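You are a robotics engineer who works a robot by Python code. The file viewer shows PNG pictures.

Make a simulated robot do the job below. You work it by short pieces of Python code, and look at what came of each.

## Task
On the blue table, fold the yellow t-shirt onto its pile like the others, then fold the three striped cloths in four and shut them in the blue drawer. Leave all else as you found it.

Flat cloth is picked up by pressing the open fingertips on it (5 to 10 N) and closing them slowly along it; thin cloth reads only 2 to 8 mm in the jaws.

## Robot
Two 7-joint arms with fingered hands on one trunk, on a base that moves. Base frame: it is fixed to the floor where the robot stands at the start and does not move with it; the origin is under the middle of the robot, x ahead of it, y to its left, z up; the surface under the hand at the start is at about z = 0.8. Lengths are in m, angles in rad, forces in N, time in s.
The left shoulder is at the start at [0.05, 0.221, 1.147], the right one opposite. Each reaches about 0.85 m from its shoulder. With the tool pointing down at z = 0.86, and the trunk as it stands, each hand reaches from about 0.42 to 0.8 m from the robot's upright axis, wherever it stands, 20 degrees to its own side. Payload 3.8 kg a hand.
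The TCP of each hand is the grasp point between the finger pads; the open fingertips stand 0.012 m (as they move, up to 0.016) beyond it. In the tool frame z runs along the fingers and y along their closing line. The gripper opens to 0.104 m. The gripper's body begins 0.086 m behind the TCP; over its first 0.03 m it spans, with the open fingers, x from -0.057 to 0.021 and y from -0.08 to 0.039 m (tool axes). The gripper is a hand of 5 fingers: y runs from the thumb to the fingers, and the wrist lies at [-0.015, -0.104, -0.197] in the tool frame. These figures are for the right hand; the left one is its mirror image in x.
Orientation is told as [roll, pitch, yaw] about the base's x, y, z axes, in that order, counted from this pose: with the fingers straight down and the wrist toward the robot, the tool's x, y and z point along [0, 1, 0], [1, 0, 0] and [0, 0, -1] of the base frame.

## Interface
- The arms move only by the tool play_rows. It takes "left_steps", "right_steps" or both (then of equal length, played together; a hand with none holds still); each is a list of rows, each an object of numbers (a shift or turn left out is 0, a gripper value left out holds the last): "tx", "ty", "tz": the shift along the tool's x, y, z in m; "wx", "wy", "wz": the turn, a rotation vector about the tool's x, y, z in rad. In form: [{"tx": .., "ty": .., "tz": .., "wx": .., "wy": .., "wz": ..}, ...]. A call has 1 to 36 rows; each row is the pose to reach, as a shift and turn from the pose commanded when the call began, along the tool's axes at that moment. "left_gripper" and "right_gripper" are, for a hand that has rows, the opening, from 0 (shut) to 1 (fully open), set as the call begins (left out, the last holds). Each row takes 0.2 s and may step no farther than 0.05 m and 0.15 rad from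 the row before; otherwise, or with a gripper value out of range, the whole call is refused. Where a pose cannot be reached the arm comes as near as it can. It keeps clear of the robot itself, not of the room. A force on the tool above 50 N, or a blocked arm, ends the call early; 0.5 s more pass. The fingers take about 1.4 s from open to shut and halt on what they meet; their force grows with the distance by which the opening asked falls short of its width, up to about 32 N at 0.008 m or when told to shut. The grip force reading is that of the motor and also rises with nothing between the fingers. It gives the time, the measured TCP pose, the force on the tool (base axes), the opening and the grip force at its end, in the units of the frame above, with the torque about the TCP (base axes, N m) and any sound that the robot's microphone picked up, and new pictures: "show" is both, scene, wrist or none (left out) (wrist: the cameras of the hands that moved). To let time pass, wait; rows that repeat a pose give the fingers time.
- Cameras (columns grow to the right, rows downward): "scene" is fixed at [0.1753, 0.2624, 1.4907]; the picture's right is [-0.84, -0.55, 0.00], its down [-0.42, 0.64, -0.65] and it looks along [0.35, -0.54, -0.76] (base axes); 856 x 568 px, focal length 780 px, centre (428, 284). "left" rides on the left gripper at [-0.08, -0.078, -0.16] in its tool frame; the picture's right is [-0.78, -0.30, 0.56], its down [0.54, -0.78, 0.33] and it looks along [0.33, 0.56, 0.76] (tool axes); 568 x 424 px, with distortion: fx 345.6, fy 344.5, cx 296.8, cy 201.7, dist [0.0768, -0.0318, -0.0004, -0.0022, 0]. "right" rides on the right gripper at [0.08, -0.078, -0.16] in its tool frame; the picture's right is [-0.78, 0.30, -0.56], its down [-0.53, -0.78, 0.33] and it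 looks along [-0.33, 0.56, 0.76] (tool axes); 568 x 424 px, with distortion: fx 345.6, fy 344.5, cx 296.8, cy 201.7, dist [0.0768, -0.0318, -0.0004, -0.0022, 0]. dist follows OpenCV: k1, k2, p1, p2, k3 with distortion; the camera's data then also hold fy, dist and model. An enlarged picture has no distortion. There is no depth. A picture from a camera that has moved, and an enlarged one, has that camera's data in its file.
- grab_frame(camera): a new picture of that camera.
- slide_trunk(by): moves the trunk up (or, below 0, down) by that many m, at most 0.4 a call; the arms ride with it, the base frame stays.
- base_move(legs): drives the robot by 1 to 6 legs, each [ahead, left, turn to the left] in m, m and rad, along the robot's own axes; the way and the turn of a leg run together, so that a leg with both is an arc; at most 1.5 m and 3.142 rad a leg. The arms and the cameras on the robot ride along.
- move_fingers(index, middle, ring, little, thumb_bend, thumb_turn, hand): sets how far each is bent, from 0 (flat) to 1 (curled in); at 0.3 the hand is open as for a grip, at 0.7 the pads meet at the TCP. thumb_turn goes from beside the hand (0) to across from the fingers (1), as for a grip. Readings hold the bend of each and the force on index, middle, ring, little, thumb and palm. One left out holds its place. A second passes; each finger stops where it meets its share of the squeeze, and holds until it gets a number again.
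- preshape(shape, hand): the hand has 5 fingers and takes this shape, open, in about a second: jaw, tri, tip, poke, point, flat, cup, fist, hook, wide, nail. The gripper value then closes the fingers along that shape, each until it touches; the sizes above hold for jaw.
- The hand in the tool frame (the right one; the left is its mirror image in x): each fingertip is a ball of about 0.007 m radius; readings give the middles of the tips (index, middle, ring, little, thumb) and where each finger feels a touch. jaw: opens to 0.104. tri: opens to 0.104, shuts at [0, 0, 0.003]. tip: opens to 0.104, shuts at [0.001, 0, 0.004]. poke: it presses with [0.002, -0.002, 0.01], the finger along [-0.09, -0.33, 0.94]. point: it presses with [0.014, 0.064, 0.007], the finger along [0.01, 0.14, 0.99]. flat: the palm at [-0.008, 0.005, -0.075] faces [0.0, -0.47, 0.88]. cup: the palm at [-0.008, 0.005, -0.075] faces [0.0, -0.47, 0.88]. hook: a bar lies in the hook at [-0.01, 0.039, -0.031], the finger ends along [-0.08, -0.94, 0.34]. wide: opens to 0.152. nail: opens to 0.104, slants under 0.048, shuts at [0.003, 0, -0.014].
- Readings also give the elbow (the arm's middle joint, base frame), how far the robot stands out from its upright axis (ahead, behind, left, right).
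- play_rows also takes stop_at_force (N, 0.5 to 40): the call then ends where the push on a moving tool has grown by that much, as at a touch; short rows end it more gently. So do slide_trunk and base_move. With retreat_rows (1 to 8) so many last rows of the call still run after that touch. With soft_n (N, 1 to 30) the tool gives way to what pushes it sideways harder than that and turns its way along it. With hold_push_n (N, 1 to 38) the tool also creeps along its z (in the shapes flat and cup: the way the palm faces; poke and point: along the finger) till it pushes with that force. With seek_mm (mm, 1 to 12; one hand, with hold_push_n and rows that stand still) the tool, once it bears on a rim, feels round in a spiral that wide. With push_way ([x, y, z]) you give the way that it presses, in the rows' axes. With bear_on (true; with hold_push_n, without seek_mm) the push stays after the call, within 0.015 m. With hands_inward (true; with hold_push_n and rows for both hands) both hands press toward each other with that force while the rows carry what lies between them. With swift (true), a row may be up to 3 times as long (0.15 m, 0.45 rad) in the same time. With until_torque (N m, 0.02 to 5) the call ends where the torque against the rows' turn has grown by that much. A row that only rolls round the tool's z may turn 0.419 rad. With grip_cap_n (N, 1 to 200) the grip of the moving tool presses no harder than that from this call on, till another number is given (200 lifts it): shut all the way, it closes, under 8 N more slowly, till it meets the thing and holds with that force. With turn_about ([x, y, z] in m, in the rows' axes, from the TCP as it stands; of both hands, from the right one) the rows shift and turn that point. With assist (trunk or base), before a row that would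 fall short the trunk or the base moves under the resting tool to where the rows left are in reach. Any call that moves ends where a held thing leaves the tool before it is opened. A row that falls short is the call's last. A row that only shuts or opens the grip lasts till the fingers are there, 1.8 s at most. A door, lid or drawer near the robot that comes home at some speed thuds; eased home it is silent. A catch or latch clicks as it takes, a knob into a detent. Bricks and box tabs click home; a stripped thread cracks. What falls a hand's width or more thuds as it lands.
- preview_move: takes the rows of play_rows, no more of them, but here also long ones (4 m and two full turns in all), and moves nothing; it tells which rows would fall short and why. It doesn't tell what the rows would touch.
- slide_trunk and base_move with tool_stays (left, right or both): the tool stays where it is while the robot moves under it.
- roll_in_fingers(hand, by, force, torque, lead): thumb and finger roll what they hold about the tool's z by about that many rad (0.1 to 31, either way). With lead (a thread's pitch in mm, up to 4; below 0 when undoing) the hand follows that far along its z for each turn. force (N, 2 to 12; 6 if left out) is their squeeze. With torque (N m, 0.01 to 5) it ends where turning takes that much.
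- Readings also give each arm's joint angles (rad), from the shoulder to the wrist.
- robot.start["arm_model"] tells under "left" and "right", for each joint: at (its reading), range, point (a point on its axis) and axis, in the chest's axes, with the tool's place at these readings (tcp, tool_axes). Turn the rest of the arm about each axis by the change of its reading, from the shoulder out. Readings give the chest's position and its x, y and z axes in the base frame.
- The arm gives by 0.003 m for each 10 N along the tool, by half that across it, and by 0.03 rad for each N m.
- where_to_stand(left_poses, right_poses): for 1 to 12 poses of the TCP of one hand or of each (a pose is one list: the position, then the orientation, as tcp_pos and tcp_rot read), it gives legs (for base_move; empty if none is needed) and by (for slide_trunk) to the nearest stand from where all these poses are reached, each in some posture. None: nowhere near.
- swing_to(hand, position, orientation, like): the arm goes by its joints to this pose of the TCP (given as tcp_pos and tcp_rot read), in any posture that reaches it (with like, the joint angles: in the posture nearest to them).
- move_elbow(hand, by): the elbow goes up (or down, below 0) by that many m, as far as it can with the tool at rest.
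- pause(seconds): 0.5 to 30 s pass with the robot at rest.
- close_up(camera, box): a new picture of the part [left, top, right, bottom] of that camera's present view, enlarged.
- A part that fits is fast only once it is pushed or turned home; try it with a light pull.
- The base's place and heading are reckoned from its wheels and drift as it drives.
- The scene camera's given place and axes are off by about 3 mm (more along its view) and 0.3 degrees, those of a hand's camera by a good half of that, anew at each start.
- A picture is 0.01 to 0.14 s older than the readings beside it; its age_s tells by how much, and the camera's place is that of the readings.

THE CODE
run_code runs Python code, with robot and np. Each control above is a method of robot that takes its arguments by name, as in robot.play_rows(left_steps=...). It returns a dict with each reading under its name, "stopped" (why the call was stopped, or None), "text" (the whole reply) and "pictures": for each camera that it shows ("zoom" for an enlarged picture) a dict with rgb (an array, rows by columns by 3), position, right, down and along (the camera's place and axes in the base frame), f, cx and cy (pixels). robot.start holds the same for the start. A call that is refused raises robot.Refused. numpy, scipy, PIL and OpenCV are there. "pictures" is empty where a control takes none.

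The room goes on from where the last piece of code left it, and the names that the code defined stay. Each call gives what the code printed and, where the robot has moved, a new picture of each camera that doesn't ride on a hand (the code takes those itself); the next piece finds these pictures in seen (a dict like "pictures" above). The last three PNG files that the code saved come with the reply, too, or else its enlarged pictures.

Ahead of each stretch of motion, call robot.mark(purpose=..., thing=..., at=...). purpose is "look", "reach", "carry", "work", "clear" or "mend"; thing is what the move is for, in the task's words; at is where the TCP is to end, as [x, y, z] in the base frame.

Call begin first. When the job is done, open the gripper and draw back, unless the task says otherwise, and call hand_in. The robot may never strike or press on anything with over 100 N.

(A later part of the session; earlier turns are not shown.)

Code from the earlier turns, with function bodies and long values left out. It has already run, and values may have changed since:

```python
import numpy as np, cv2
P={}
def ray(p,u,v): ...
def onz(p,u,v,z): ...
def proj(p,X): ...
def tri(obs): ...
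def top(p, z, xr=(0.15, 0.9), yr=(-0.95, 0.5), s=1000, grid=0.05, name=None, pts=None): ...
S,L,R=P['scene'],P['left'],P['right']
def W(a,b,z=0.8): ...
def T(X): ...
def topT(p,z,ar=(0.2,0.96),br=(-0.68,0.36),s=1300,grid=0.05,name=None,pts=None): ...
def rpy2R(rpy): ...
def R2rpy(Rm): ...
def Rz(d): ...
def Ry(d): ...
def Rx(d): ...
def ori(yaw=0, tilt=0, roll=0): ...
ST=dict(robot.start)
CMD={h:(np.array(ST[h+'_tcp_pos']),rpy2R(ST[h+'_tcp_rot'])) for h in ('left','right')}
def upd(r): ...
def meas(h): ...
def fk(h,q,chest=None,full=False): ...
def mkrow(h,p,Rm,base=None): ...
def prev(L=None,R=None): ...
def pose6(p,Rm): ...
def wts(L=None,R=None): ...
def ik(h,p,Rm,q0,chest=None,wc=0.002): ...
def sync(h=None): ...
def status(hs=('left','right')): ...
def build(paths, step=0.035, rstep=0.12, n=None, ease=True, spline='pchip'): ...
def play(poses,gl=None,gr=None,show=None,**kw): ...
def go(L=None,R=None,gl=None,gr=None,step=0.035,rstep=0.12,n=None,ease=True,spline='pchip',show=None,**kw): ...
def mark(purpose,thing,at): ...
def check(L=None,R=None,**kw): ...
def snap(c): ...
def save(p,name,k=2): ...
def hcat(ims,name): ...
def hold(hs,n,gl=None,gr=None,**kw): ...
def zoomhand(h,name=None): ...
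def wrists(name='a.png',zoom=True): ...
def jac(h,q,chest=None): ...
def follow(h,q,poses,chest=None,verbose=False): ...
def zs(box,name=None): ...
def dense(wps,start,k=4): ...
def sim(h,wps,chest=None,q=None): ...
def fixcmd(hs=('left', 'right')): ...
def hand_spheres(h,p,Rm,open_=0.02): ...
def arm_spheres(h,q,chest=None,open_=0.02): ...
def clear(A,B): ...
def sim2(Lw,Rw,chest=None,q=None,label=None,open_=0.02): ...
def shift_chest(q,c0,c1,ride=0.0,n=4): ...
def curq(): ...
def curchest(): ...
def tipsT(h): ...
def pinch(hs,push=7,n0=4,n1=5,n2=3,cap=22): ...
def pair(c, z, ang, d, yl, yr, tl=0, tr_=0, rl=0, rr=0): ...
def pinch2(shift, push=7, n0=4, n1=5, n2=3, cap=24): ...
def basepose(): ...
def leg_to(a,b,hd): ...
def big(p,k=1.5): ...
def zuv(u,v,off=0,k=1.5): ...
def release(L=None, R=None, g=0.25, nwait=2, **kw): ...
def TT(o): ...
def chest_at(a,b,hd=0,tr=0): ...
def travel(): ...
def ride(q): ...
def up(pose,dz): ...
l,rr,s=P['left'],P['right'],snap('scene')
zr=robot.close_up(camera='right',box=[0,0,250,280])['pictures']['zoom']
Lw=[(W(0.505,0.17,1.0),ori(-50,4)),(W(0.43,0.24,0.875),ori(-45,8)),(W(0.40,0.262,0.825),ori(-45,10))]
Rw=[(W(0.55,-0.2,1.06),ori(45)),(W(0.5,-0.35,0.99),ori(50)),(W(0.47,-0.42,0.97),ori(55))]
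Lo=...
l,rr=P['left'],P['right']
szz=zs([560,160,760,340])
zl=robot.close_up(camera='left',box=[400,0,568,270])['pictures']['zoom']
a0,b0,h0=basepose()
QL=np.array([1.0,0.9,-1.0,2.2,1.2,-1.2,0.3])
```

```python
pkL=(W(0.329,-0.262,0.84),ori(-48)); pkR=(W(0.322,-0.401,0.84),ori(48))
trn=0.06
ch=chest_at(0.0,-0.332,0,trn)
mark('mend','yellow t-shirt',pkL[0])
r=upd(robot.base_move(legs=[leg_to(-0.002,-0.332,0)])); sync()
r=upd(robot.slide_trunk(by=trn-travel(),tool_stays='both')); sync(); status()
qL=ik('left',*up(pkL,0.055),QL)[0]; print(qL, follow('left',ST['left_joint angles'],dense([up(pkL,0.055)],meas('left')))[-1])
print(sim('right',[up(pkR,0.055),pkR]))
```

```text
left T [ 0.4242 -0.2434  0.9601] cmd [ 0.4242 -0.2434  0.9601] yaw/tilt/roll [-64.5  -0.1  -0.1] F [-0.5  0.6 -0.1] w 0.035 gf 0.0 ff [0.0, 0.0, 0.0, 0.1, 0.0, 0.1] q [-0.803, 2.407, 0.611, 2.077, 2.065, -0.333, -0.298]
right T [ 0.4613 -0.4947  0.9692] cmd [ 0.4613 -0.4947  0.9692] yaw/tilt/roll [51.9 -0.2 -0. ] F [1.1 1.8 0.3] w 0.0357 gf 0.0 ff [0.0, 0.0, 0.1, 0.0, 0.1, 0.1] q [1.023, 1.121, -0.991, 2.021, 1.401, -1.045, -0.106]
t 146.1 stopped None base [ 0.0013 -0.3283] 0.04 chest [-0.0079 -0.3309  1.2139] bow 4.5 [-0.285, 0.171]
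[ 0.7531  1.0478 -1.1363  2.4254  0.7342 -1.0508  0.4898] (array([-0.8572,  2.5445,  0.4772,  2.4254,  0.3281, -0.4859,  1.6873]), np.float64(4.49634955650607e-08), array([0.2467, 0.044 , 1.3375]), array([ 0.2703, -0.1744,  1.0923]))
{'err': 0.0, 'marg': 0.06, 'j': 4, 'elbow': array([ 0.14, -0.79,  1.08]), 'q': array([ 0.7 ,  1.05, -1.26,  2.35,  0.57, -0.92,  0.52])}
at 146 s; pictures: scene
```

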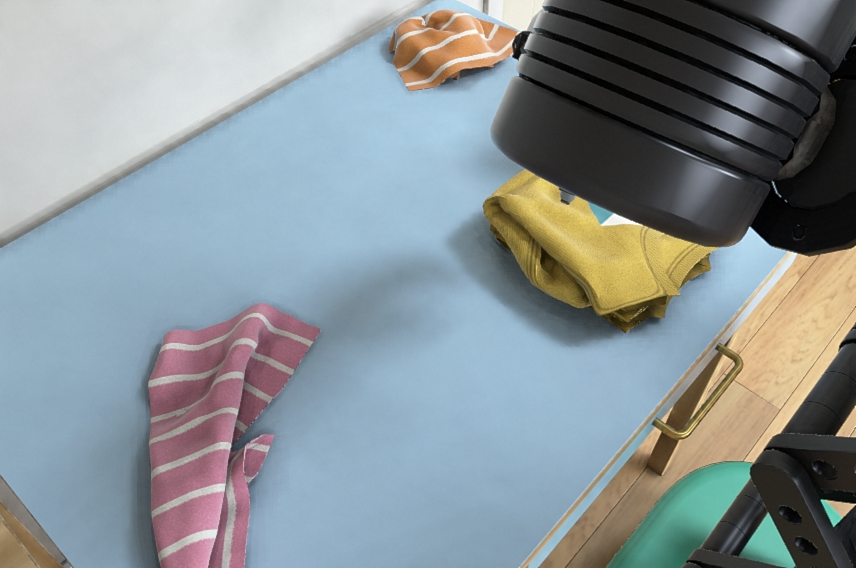

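```python
def swing(h,pose,qlike,dry=False):
    q,e1,e2=ik(h,*pose,qlike); q0=np.array(ST[h+'_joint angles'])
    path=np.array([T(fk(h,q0+(q-q0)*u)[0]) for u in np.linspace(0,1,9)]); print('swing',q.round(2),round(e1,4),'\n',path.round(3).T)
    if dry: return path
    r=upd(robot.swing_to(hand=h,position=[float(v) for v in pose[0]],orientation=[float(v) for v in R2rpy(pose[1])],like=[float(v) for v in q])); sync(h); return r
path=swing('left',up(pkL,0.07),qL,dry=True)
if path[:,2].min()>0.89:
    swing('left',up(pkL,0.07),qL)
else:
    upd(robot.move_elbow(hand='left',by=-0.24)); print(ST['left_joint angles'])
go(L=[up(pkL,0.055)],R=[up(pkR,0.055)],gl=0.3,gr=0.3); status(); wrists('a.png',False)
hcat([topT(P['left'],0.843,ar=(0.24,0.5),br=(-0.5,-0.18),s=2000,pts=tipsT('left')),topT(P['right'],0.843,ar=(0.24,0.5),br=(-0.5,-0.18),s=2000,pts=tipsT('right'))],'c.png')
```

```text
swing [ 0.82  1.06 -1.16  2.45  0.78 -1.07  0.51] 0.0 
 [[ 0.424  0.43   0.414  0.39   0.369  0.355  0.347  0.34   0.329]
 [-0.243 -0.144 -0.075 -0.043 -0.047 -0.081 -0.136 -0.199 -0.262]
 [ 0.96   0.962  0.956  0.94   0.918  0.9    0.892  0.896  0.91 ]]
swing [ 0.82  1.06 -1.16  2.45  0.78 -1.07  0.51] 0.0 
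 [[ 0.424  0.43   0.414  0.39   0.369  0.355  0.347  0.34   0.329]
 [-0.243 -0.144 -0.075 -0.043 -0.047 -0.081 -0.136 -0.199 -0.262]
 [ 0.96   0.962  0.956  0.94   0.918  0.9    0.892  0.896  0.91 ]]
left T [ 0.3299 -0.2618  0.8946] cmd [ 0.329 -0.262  0.895] yaw/tilt/roll [-47.8  -0.1   0. ] F [-0.2  0.5  0.2] w 0.0308 gf 0.0 ff [0.0, 0.0, 0.1, 0.0, 0.1, 0.0] q [0.763, 1.047, -1.145, 2.423, 0.733, -1.051, 0.494]
right T [ 0.3217 -0.4011  0.8962] cmd [ 0.322 -0.401  0.895] yaw/tilt/roll [47.9  0.1 -0.2] F [ 1.3  1.5 -0.3] w 0.0315 gf 0.0 ff [0.1, 0.1, 0.1, 0.1, 0.0, 0.0] q [0.756, 1.077, -1.154, 2.457, 0.714, -1.044, 0.518]
t 151.2 stopped None base [ 0.0013 -0.3283] 0.04 chest [-0.0081 -0.331   1.2142] bow 4.5 [-0.285, 0.171]
at 151 s; pictures: scene, a.png, c.png
```

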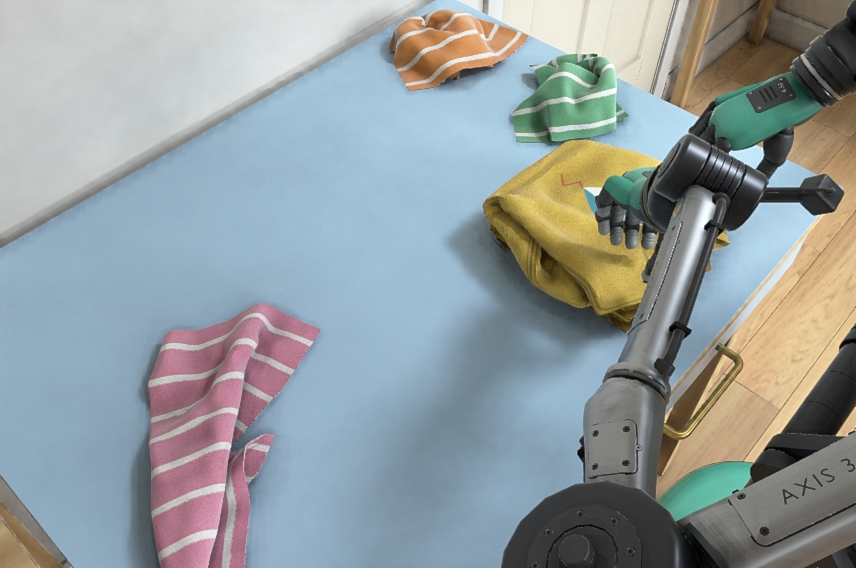

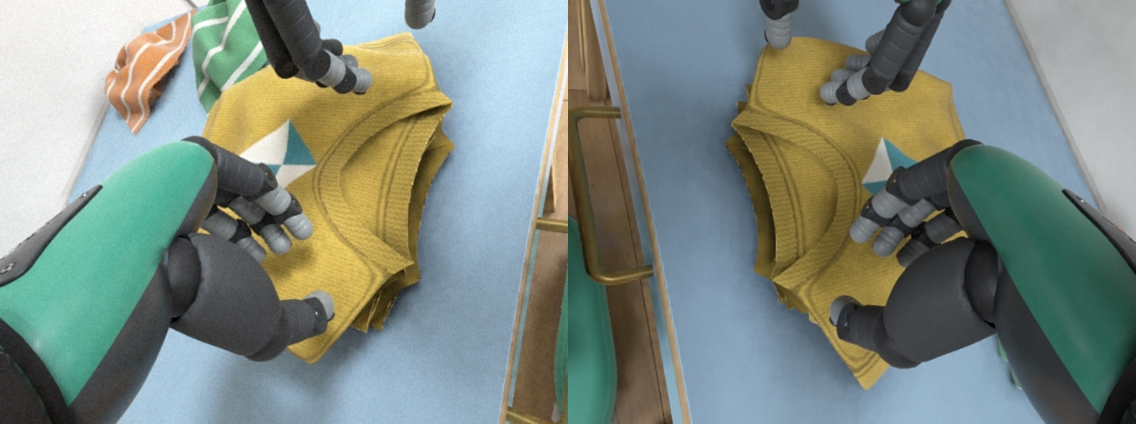

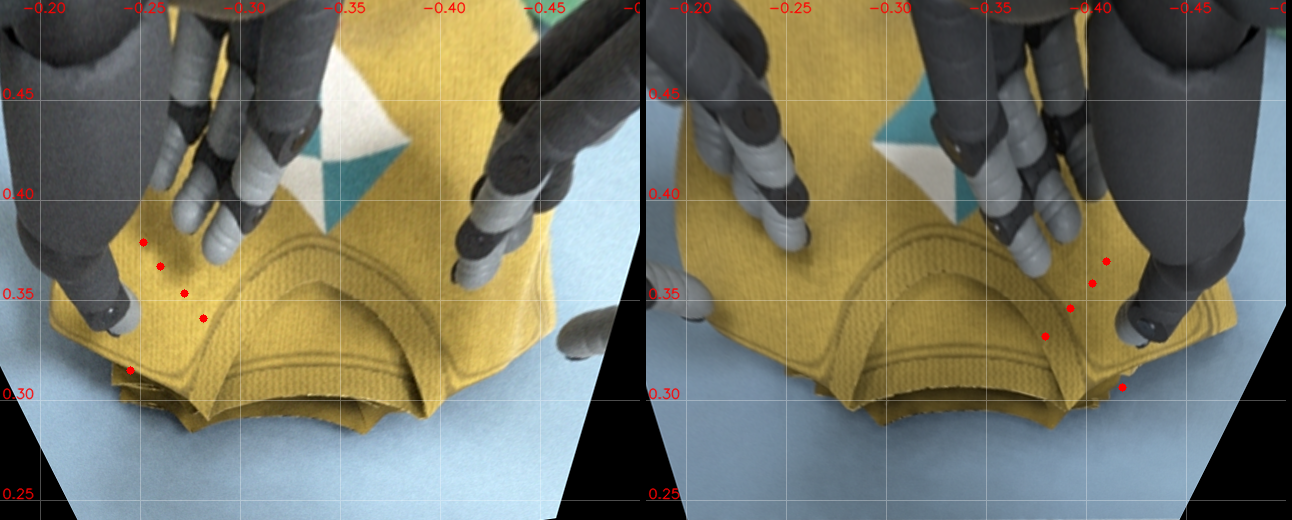

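```python
pkL=(W(0.333,-0.259,0.848),ori(-48)); pkR=(W(0.327,-0.406,0.848),ori(48))
go(L=[pkL],R=[pkR],step=0.016)
def press(hs,push=6,n=3,tries=3):
    f0={h:ST[h+'_wrist_force'][2] for h in hs}
    for k in range(tries):
        hold(hs,n if k==0 else 2,hold_push_n=push)
        if all(ST[h+'_wrist_force'][2]>0.6*push for h in hs): break
    status(hs)
press(['left','right'],5,4)
pinch2({'left':0.004,'right':0.004},push=5,n0=0,n1=5,n2=2,cap=20); wrists()
```

```text
off left 0.0075 0.019
left T [ 0.3323 -0.2594  0.8579] cmd [ 0.3323 -0.2594  0.8579] yaw/tilt/roll [-48.    0.5   0.1] F [-1.9  1.1  6.3] w 0.0293 gf 0.1 ff [0.0, 0.0, 0.0, 0.0, 0.0, 0.1] q [0.691, 1.04, -1.183, 2.351, 0.644, -0.953, 0.473]
right T [ 0.327  -0.405   0.8552] cmd [ 0.327  -0.405   0.8552] yaw/tilt/roll [48.2  0.5 -0.3] F [0.6 1.8 5.1] w 0.0315 gf 0.2 ff [0.0, 0.1, 0.0, 0.0, 0.0, 0.1] q [0.682, 1.066, -1.194, 2.368, 0.621, -0.939, 0.489]
t 154.1 stopped None base [ 0.0012 -0.3284] 0.04 chest [-0.0093 -0.3305  1.2144] bow 4.4 [-0.285, 0.171]
  widths [0.0, 0.0034]
left T [ 0.3361 -0.262   0.856 ] cmd [ 0.3361 -0.262   0.856 ] yaw/tilt/roll [-48.    0.2   0.1] F [-0.1 -0.   2.4] w 0.0 gf 19.8 ff [0.0, 0.0, 0.0, 0.0, 0.1, 0.0] q [0.698, 1.021, -1.183, 2.335, 0.649, -0.965, 0.468]
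right T [ 0.3296 -0.4021  0.8553] cmd [ 0.3296 -0.4021  0.8553] yaw/tilt/roll [48.2  0.2 -0.2] F [0.7 1.8 2.8] w 0.0 gf 20.8 ff [0.0, 0.0, 0.0, 0.1, 0.0, 0.0] q [0.689, 1.049, -1.194, 2.36, 0.628, -0.953, 0.487]
t 156.6 stopped None base [ 0.0013 -0.3283] 0.04 chest [-0.0085 -0.3308  1.2143] bow 4.5 [-0.285, 0.171]
at 157 s; pictures: scene, a.png
```

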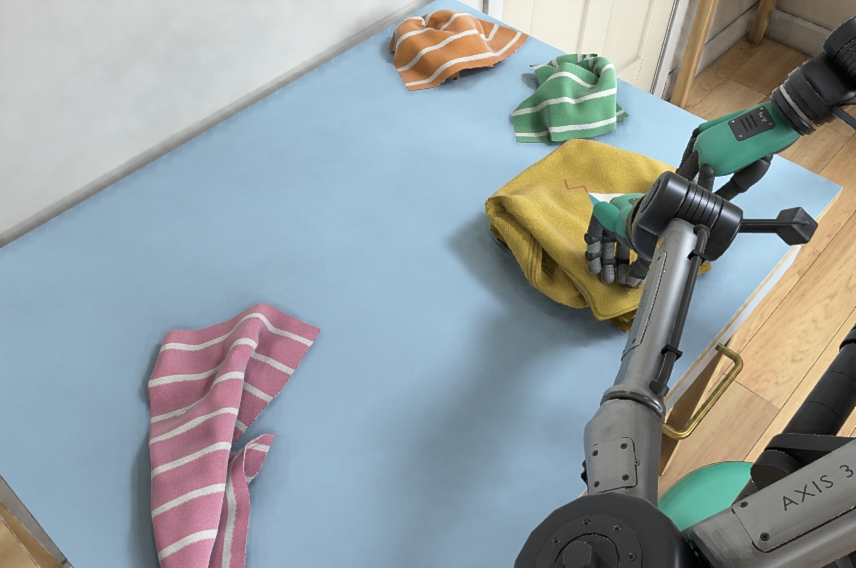

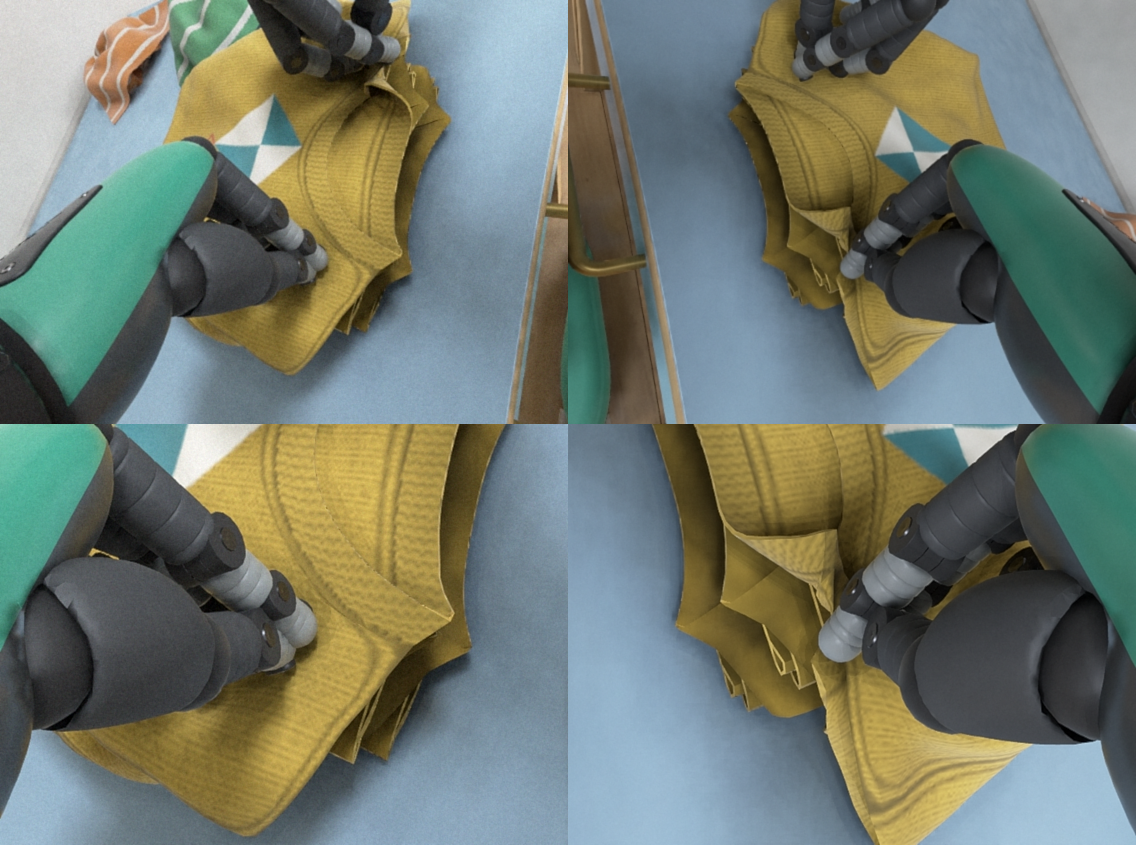

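```python
print(ST['left_fingertips'],ST['right_fingertips'])
go(L=[(W(0.328,-0.255,0.878),ori(-48,8))],R=[(W(0.332,-0.402,0.878),ori(48))],gl=0.36,step=0.012); status(); wrists()
hcat([topT(P['left'],0.846,ar=(0.24,0.5),br=(-0.5,-0.18),s=2000,pts=tipsT('left')),topT(P['right'],0.846,ar=(0.24,0.5),br=(-0.5,-0.18),s=2000,pts=tipsT('right'))],'c.png')
```

```text
[[-0.0079, 0.0015, 0.0035], [0.0114, 0.0029, 0.0042], [0.0269, -0.0001, -0.0001], [0.0435, 0.0018, -0.0123], [0.0025, -0.0007, 0.0024]] [[0.0078, -0.0022, 0.0009], [-0.0112, 0.0147, 0.0037], [-0.0282, 0.0054, -0.0002], [-0.0414, 0.0071, -0.0114], [-0.0011, 0.0064, -0.0017]]
left T [ 0.3285 -0.2544  0.879 ] cmd [ 0.328 -0.255  0.878] yaw/tilt/roll [-48.    7.7   0. ] F [-0.   0.3 -0.1] w 0.035 gf 0.1 ff [0.0, 0.0, 0.0, 0.0, 0.0, 0.1] q [0.627, 1.164, -1.14, 2.44, 0.571, -0.798, 0.527]
right T [ 0.3305 -0.402   0.878 ] cmd [ 0.332 -0.402  0.878] yaw/tilt/roll [48.1  0.1 -0.1] F [ 1.   1.9 -0.5] w 0.0 gf 19.7 ff [0.1, 0.0, 0.0, 0.1, 0.0, 0.0] q [0.726, 1.059, -1.162, 2.402, 0.689, -1.004, 0.489]
t 158.1 stopped None base [ 0.0013 -0.3284] 0.04 chest [-0.008  -0.3308  1.2143] bow 4.5 [-0.285, 0.171]
at 158 s; pictures: scene, a.png, c.png
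```

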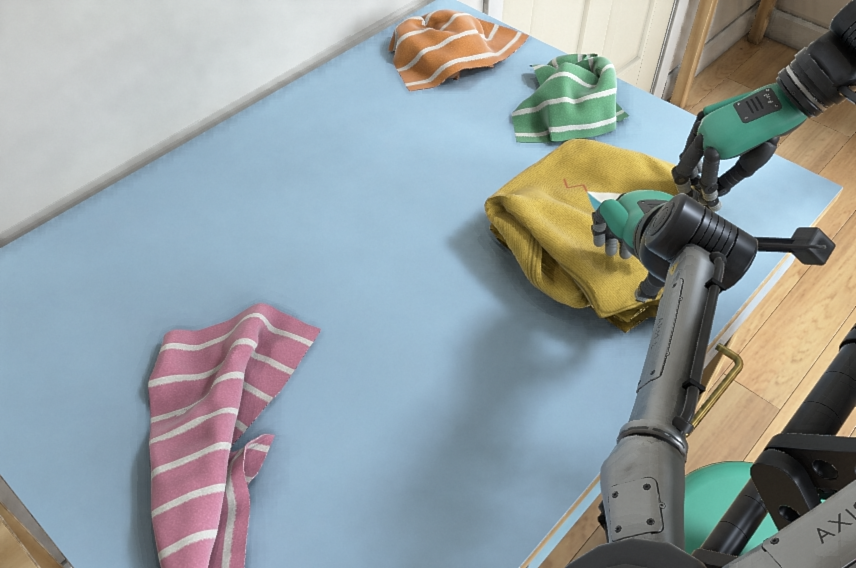

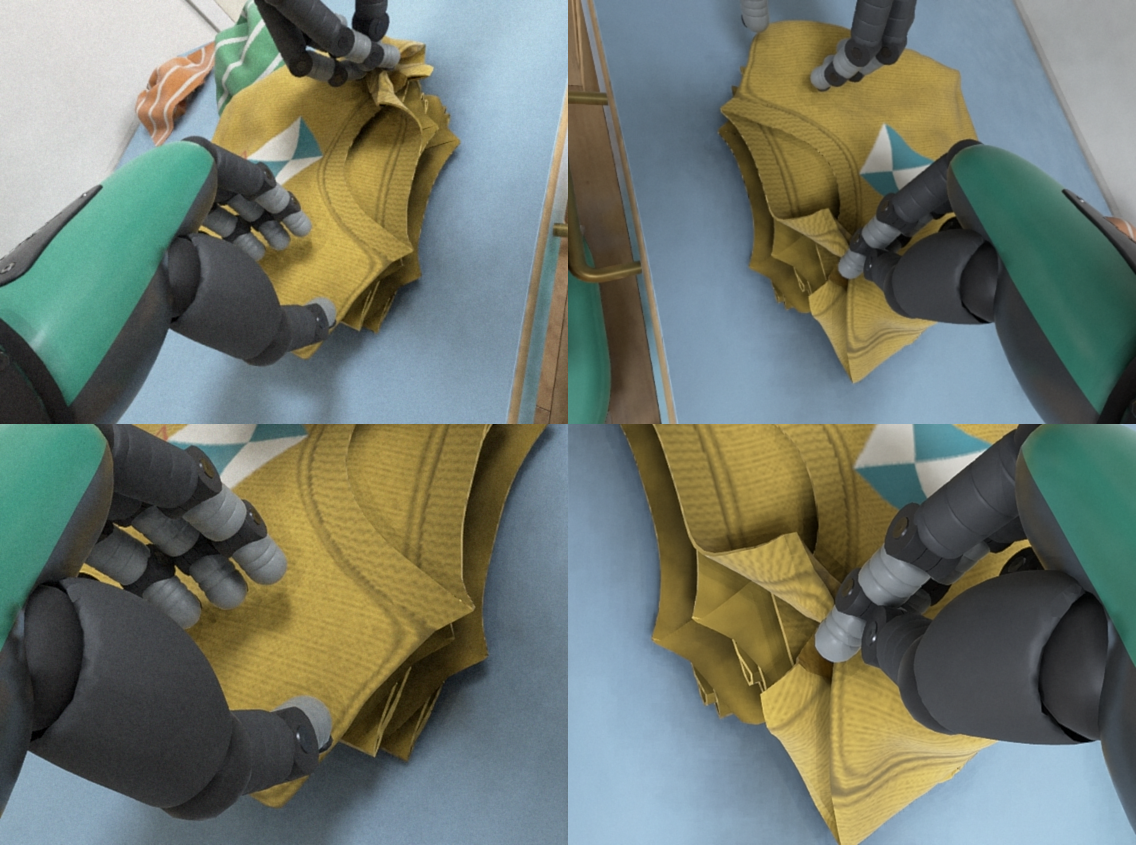

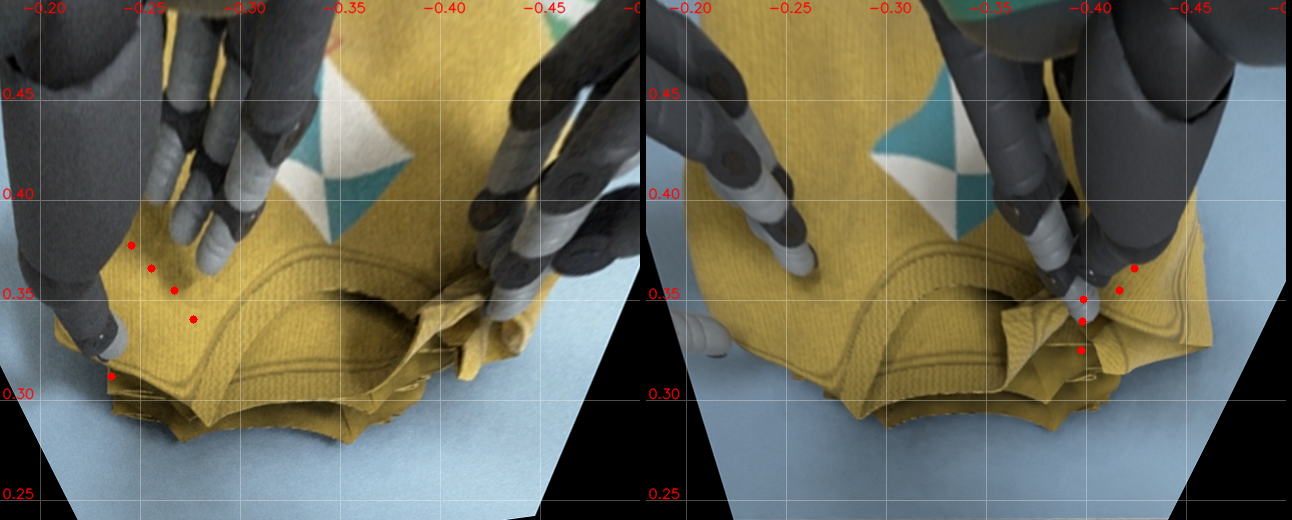

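```python
go(L=[(W(0.332,-0.259,0.859),ori(-48,7))],step=0.01)
press(['left'],6,3)
pinch2({'left':0.005},push=6,n0=0,n1=5,n2=2,cap=13); print(ST['left_fingertips']); wrists()
```

```text
left T [ 0.3319 -0.259   0.8562] cmd [ 0.3319 -0.259   0.8562] yaw/tilt/roll [-47.9   7.2   0. ] F [-1.4  1.4  6.9] w 0.0357 gf 0.1 ff [0.0, 0.0, 0.1, 0.0, 0.0, 0.0] q [0.6, 1.112, -1.164, 2.375, 0.525, -0.784, 0.517]
t 160.1 stopped None base [ 0.0013 -0.3283] 0.04 chest [-0.0087 -0.3306  1.2143] bow 4.4 [-0.285, 0.171]
  widths [0.0122]
left T [ 0.336  -0.263   0.8559] cmd [ 0.336  -0.263   0.8559] yaw/tilt/roll [-48.    7.1  -0. ] F [0.  0.  2.1] w 0.0 gf 13.6 ff [0.0, 0.0, 0.1, 0.0, 0.1, 0.1] q [0.609, 1.091, -1.164, 2.363, 0.531, -0.796, 0.511]
t 162.7 stopped None base [ 0.0013 -0.3284] 0.04 chest [-0.0083 -0.3307  1.2142] bow 4.5 [-0.285, 0.171]
[[-0.004, -0.001, 0.0027], [0.0109, -0.0009, 0.003], [0.0273, 0.0001, 0.0002], [0.0424, 0.0025, -0.012], [0.0001, -0.0093, 0.0009]]
at 163 s; pictures: scene, a.png
```

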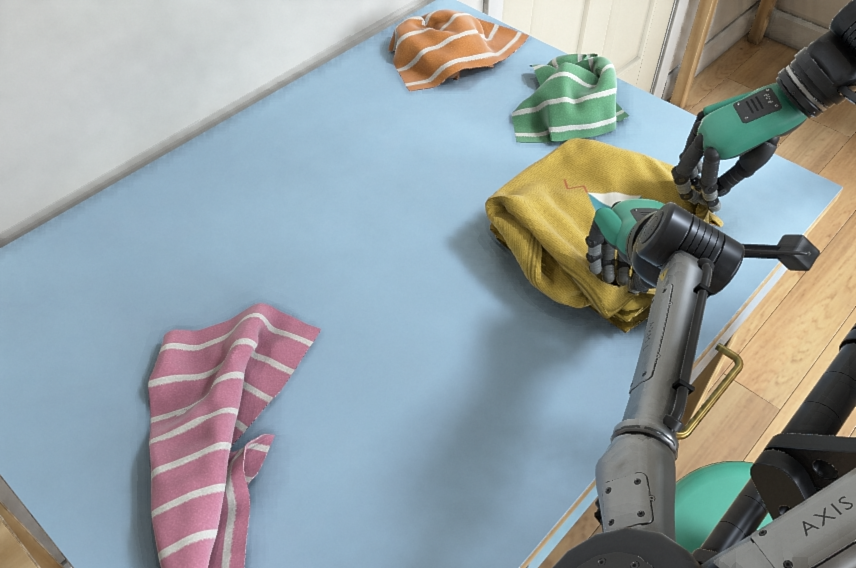

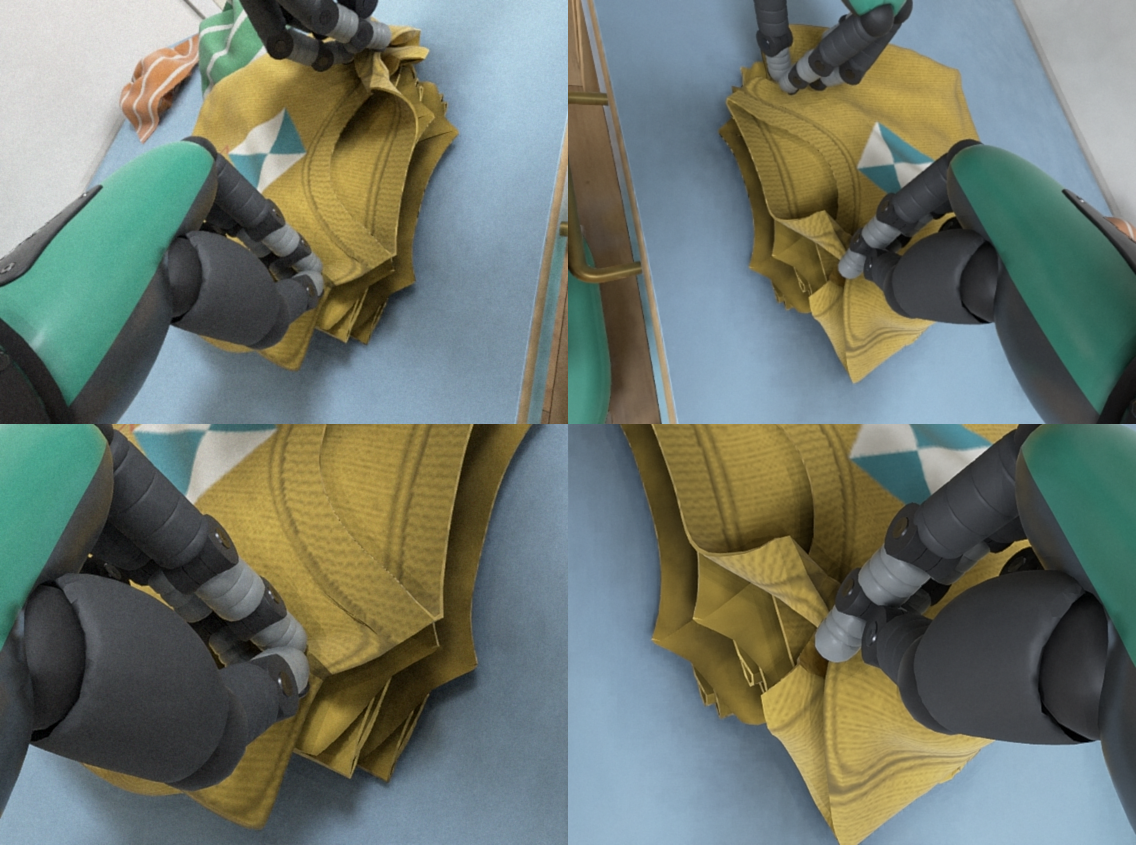

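```python
go(L=[(W(0.345,-0.262,0.893),ori(-48,3))],R=[(W(0.342,-0.402,0.893),ori(48))],step=0.012); status(); wrists(); print(ST['left_fingertips'])
```

```text
left T [ 0.3451 -0.2626  0.8936] cmd [ 0.345 -0.262  0.893] yaw/tilt/roll [-47.9   3.    0. ] F [-0.3  0.4 -0.4] w 0.0 gf 12.7 ff [0.0, 0.1, 0.0, 0.1, 0.1, 0.1] q [0.735, 1.056, -1.119, 2.389, 0.724, -0.972, 0.464]
right T [ 0.3407 -0.4024  0.8934] cmd [ 0.342 -0.402  0.893] yaw/tilt/roll [48.1  0.1 -0.1] F [ 1.1  1.5 -0.4] w 0.0 gf 19.9 ff [0.0, 0.0, 0.1, 0.0, 0.1, 0.0] q [0.766, 1.052, -1.134, 2.393, 0.759, -1.03, 0.468]
t 164.3 stopped None base [ 0.0013 -0.3283] 0.04 chest [-0.0081 -0.3308  1.2143] bow 4.5 [-0.285, 0.171]
[[-0.0057, -0.002, 0.0026], [0.0113, -0.0013, 0.0021], [0.0274, 0.0041, 0.0002], [0.0417, 0.0057, -0.0116], [0.001, -0.0081, 0.0013]]
at 164 s; pictures: scene, a.png
```

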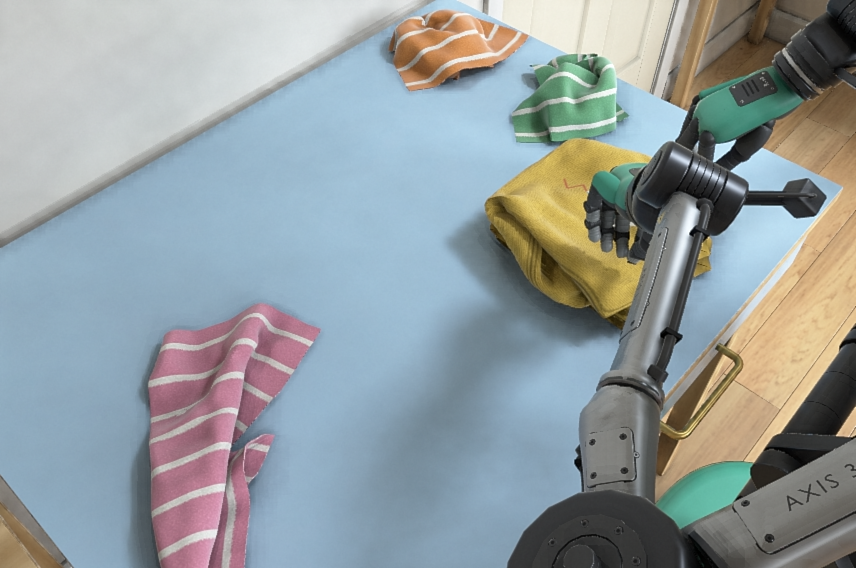

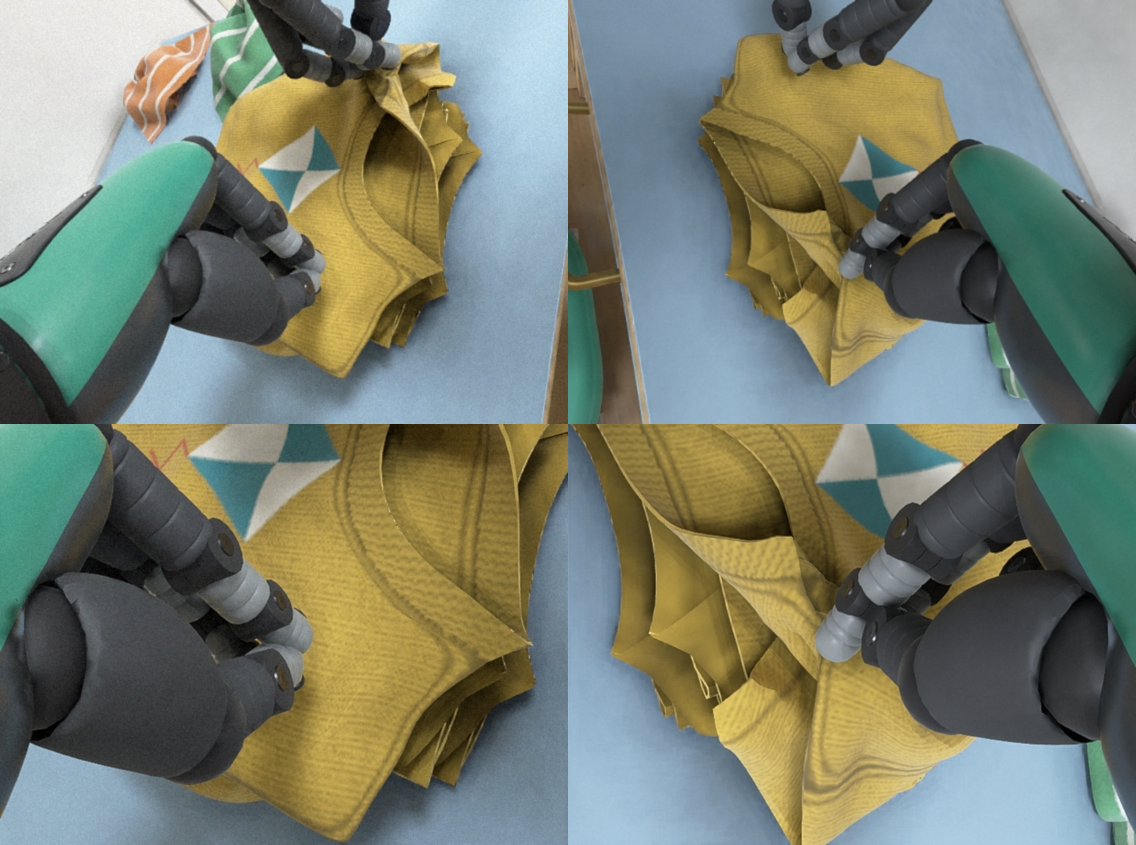

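```python
l,rr,s=P['left'],P['right'],snap('scene')
print('corner',TT([(l,344,378),(rr,738-568,37),(s,600,317)]))
szz=zs([500,220,680,350],'a.png')
cg=(W(0.343,-0.222,0.838),ori(-85,45))
Lw=[(W(0.345,-0.19,0.89),ori(-70,25)),(W(0.343,-0.18,0.842),ori(-85,45)),cg,(W(0.36,-0.235,0.89),ori(-70,25)),(W(0.43,-0.245,0.925),ori(-55,10)),(W(0.55,-0.245,0.925),ori(-45,0))]
Rw=[CMD['right']]*3+[(W(0.36,-0.402,0.90),ori(48)),(W(0.43,-0.402,0.925),ori(45)),(W(0.55,-0.402,0.925),ori(40))]
sim2(Lw,Rw); check(L=Lw,R=Rw)
```

```text
corner (array([ 0.3366, -0.2086,  0.8368]), array([0.0034, 0.0009, 0.0027]))
 l: err 0.001@0 marg 0.17 j4@0 elb [0.06 0.11 1.02] | r: err 0.000@4 marg 0.12 j4@0 elb [ 0.23 -0.73  1.09] |  clear (0.072, 3, 3) @ 5
21 rows; every row is in reach
at 164 s; pictures: scene, a.png
```

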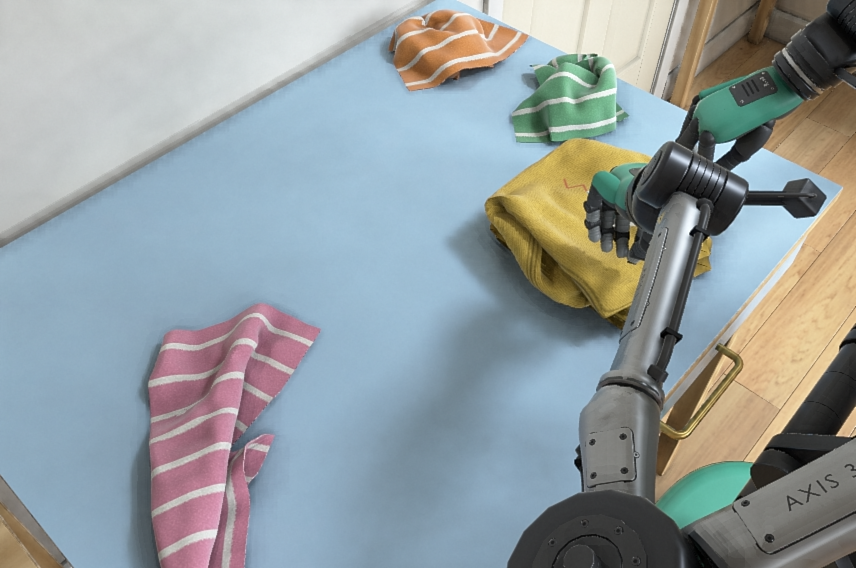

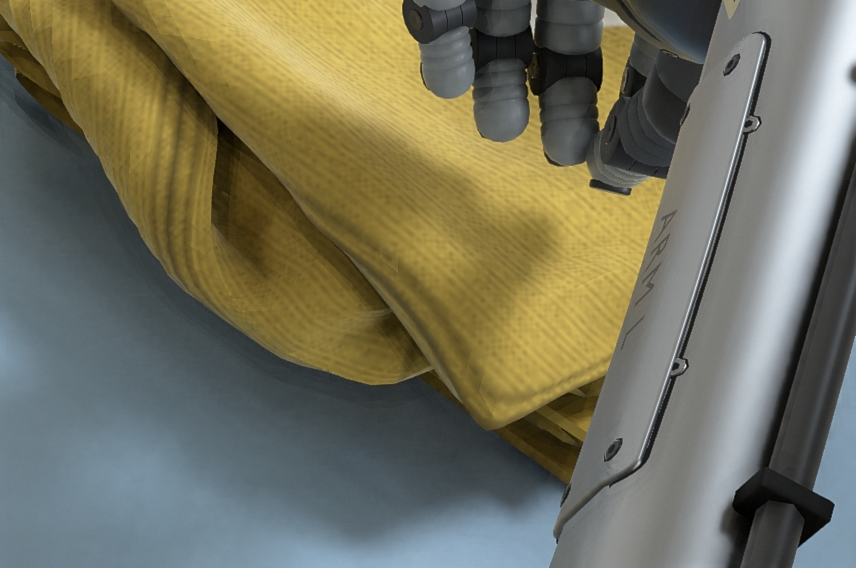

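```python
cg=(W(0.341,-0.226,0.842),ori(-85,45))
mark('mend','yellow t-shirt',cg[0])
go(L=[(W(0.343,-0.195,0.888),ori(-72,28)),(W(0.341,-0.182,0.843),ori(-85,45)),cg],gl=0.35,step=0.022); status(['left'])
a=zs([500,220,680,350]); b_=zoomhand('left')
hold(['left'],5,gl=0,grip_cap_n=13); status(['left']); print(ST['left_fingertips'])
c=zs([500,220,680,350]); d=zoomhand('left')
hcat([a['rgb'],b_['rgb']],'a.png'); hcat([c['rgb'],d['rgb']],'b.png')
```

```text
left T [ 0.3407 -0.2262  0.8427] cmd [ 0.341 -0.226  0.842] yaw/tilt/roll [-84.6  45.1  -0.6] F [-0.2  0.2  0.3] w 0.035 gf 0.0 ff [0.0, 0.1, 0.0, 0.0, 0.0, 0.0] q [0.19, 1.011, -0.709, 1.759, 2.541, -0.92, -1.916]
t 167.2 stopped None base [ 0.0012 -0.3284] 0.04 chest [-0.0083 -0.3307  1.2138] bow 4.5 [-0.285, 0.171]
left T [ 0.3414 -0.2262  0.8472] cmd [ 0.341 -0.226  0.842] yaw/tilt/roll [-85.   45.4  -0.1] F [ 0.3 -0.2  9.5] w 0.0 gf 4.8 ff [0.0, 0.0, 0.0, 0.0, 1.9, 0.0] q [0.19, 1.014, -0.703, 1.765, 2.548, -0.922, -1.92]
t 169.8 stopped None base [ 0.0013 -0.3284] 0.04 chest [-0.0085 -0.331   1.2139] bow 4.5 [-0.285, 0.171]
[[-0.0084, 0.0105, 0.0055], [0.0121, 0.0134, 0.0051], [0.027, 0.0101, 0.0009], [0.0424, 0.0041, -0.0121], [-0.0001, -0.0043, 0.0035]]
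at 170 s; pictures: scene, a.png, b.png
```

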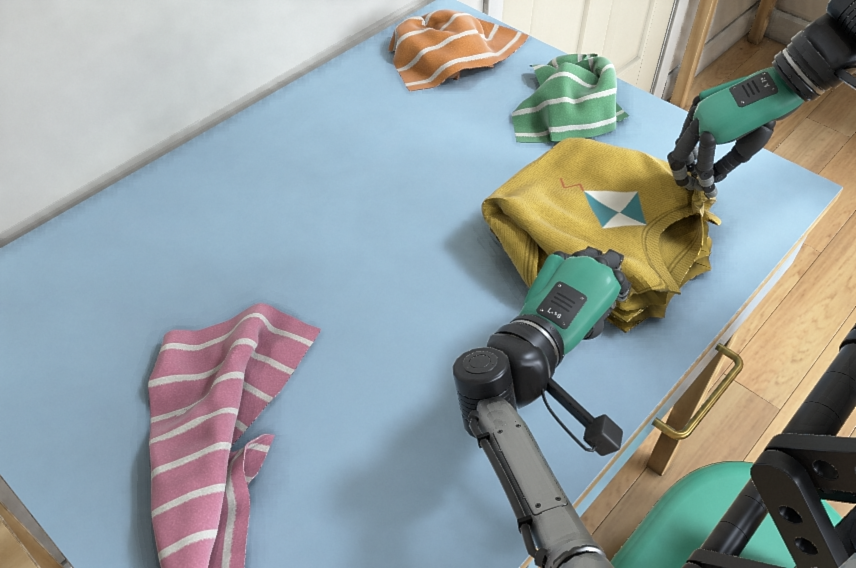

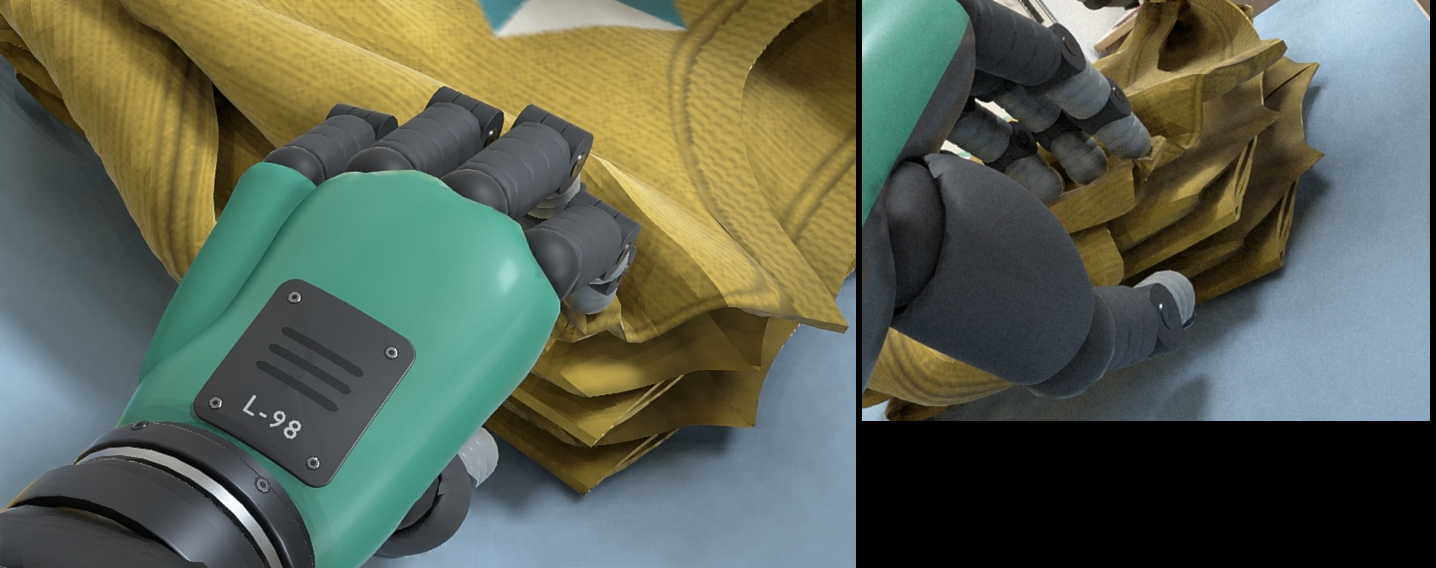

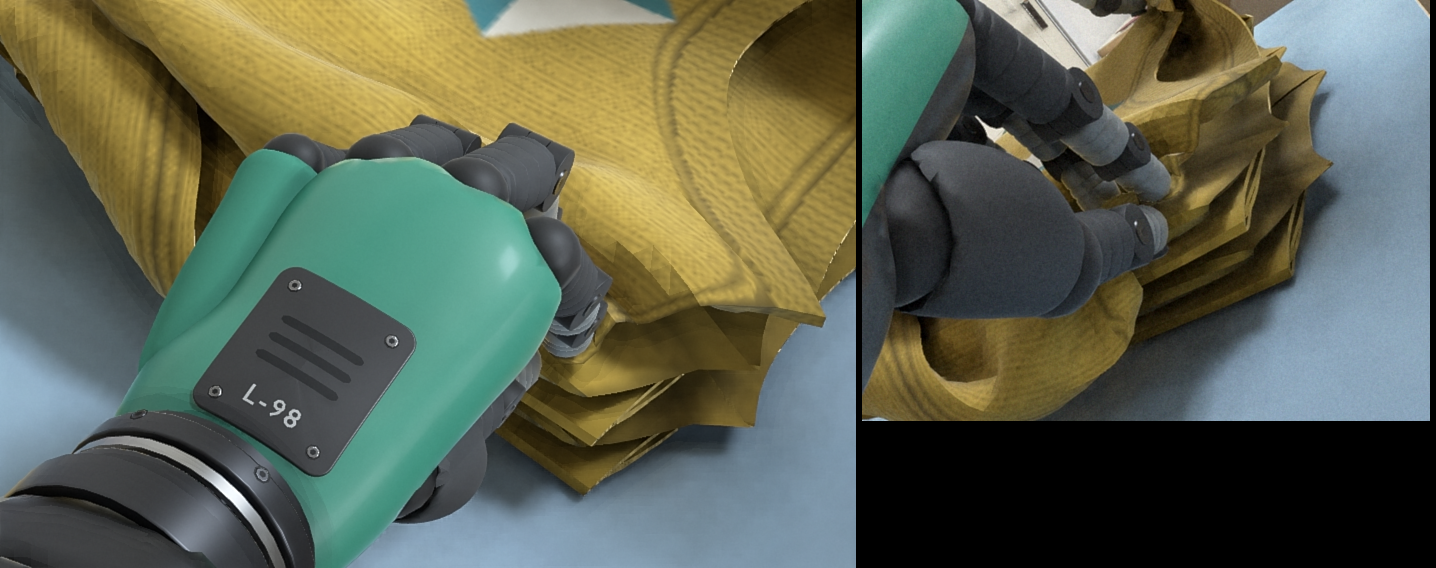

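```python
go(L=[(W(0.342,-0.220,0.851),ori(-85,45)),(W(0.348,-0.226,0.89),ori(-76,33))],step=0.009,gl=0,grip_cap_n=14); status(['left']); print(ST['left_fingertips']); wrists(); zs([480,150,760,350],'b.png');
```

```text
left T [ 0.3474 -0.2268  0.8907] cmd [ 0.348 -0.226  0.89 ] yaw/tilt/roll [-75.9  33.   -0.3] F [-0.3  0.1  0.3] w 0.0 gf 14.3 ff [0.1, 0.0, 0.1, 0.0, 0.0, 0.1] q [0.215, 1.232, -0.691, 2.096, 2.321, -0.562, -1.508]
t 172.2 stopped None base [ 0.0013 -0.3283] 0.04 chest [-0.008  -0.3307  1.2136] bow 4.5 [-0.285, 0.171]
[[-0.0075, 0.0093, 0.0064], [0.0115, 0.0123, 0.0043], [0.0277, 0.0045, -0.0004], [0.0424, 0.0041, -0.0121], [0.0007, -0.0045, 0.0029]]
at 173 s; pictures: scene, a.png, b.png
```

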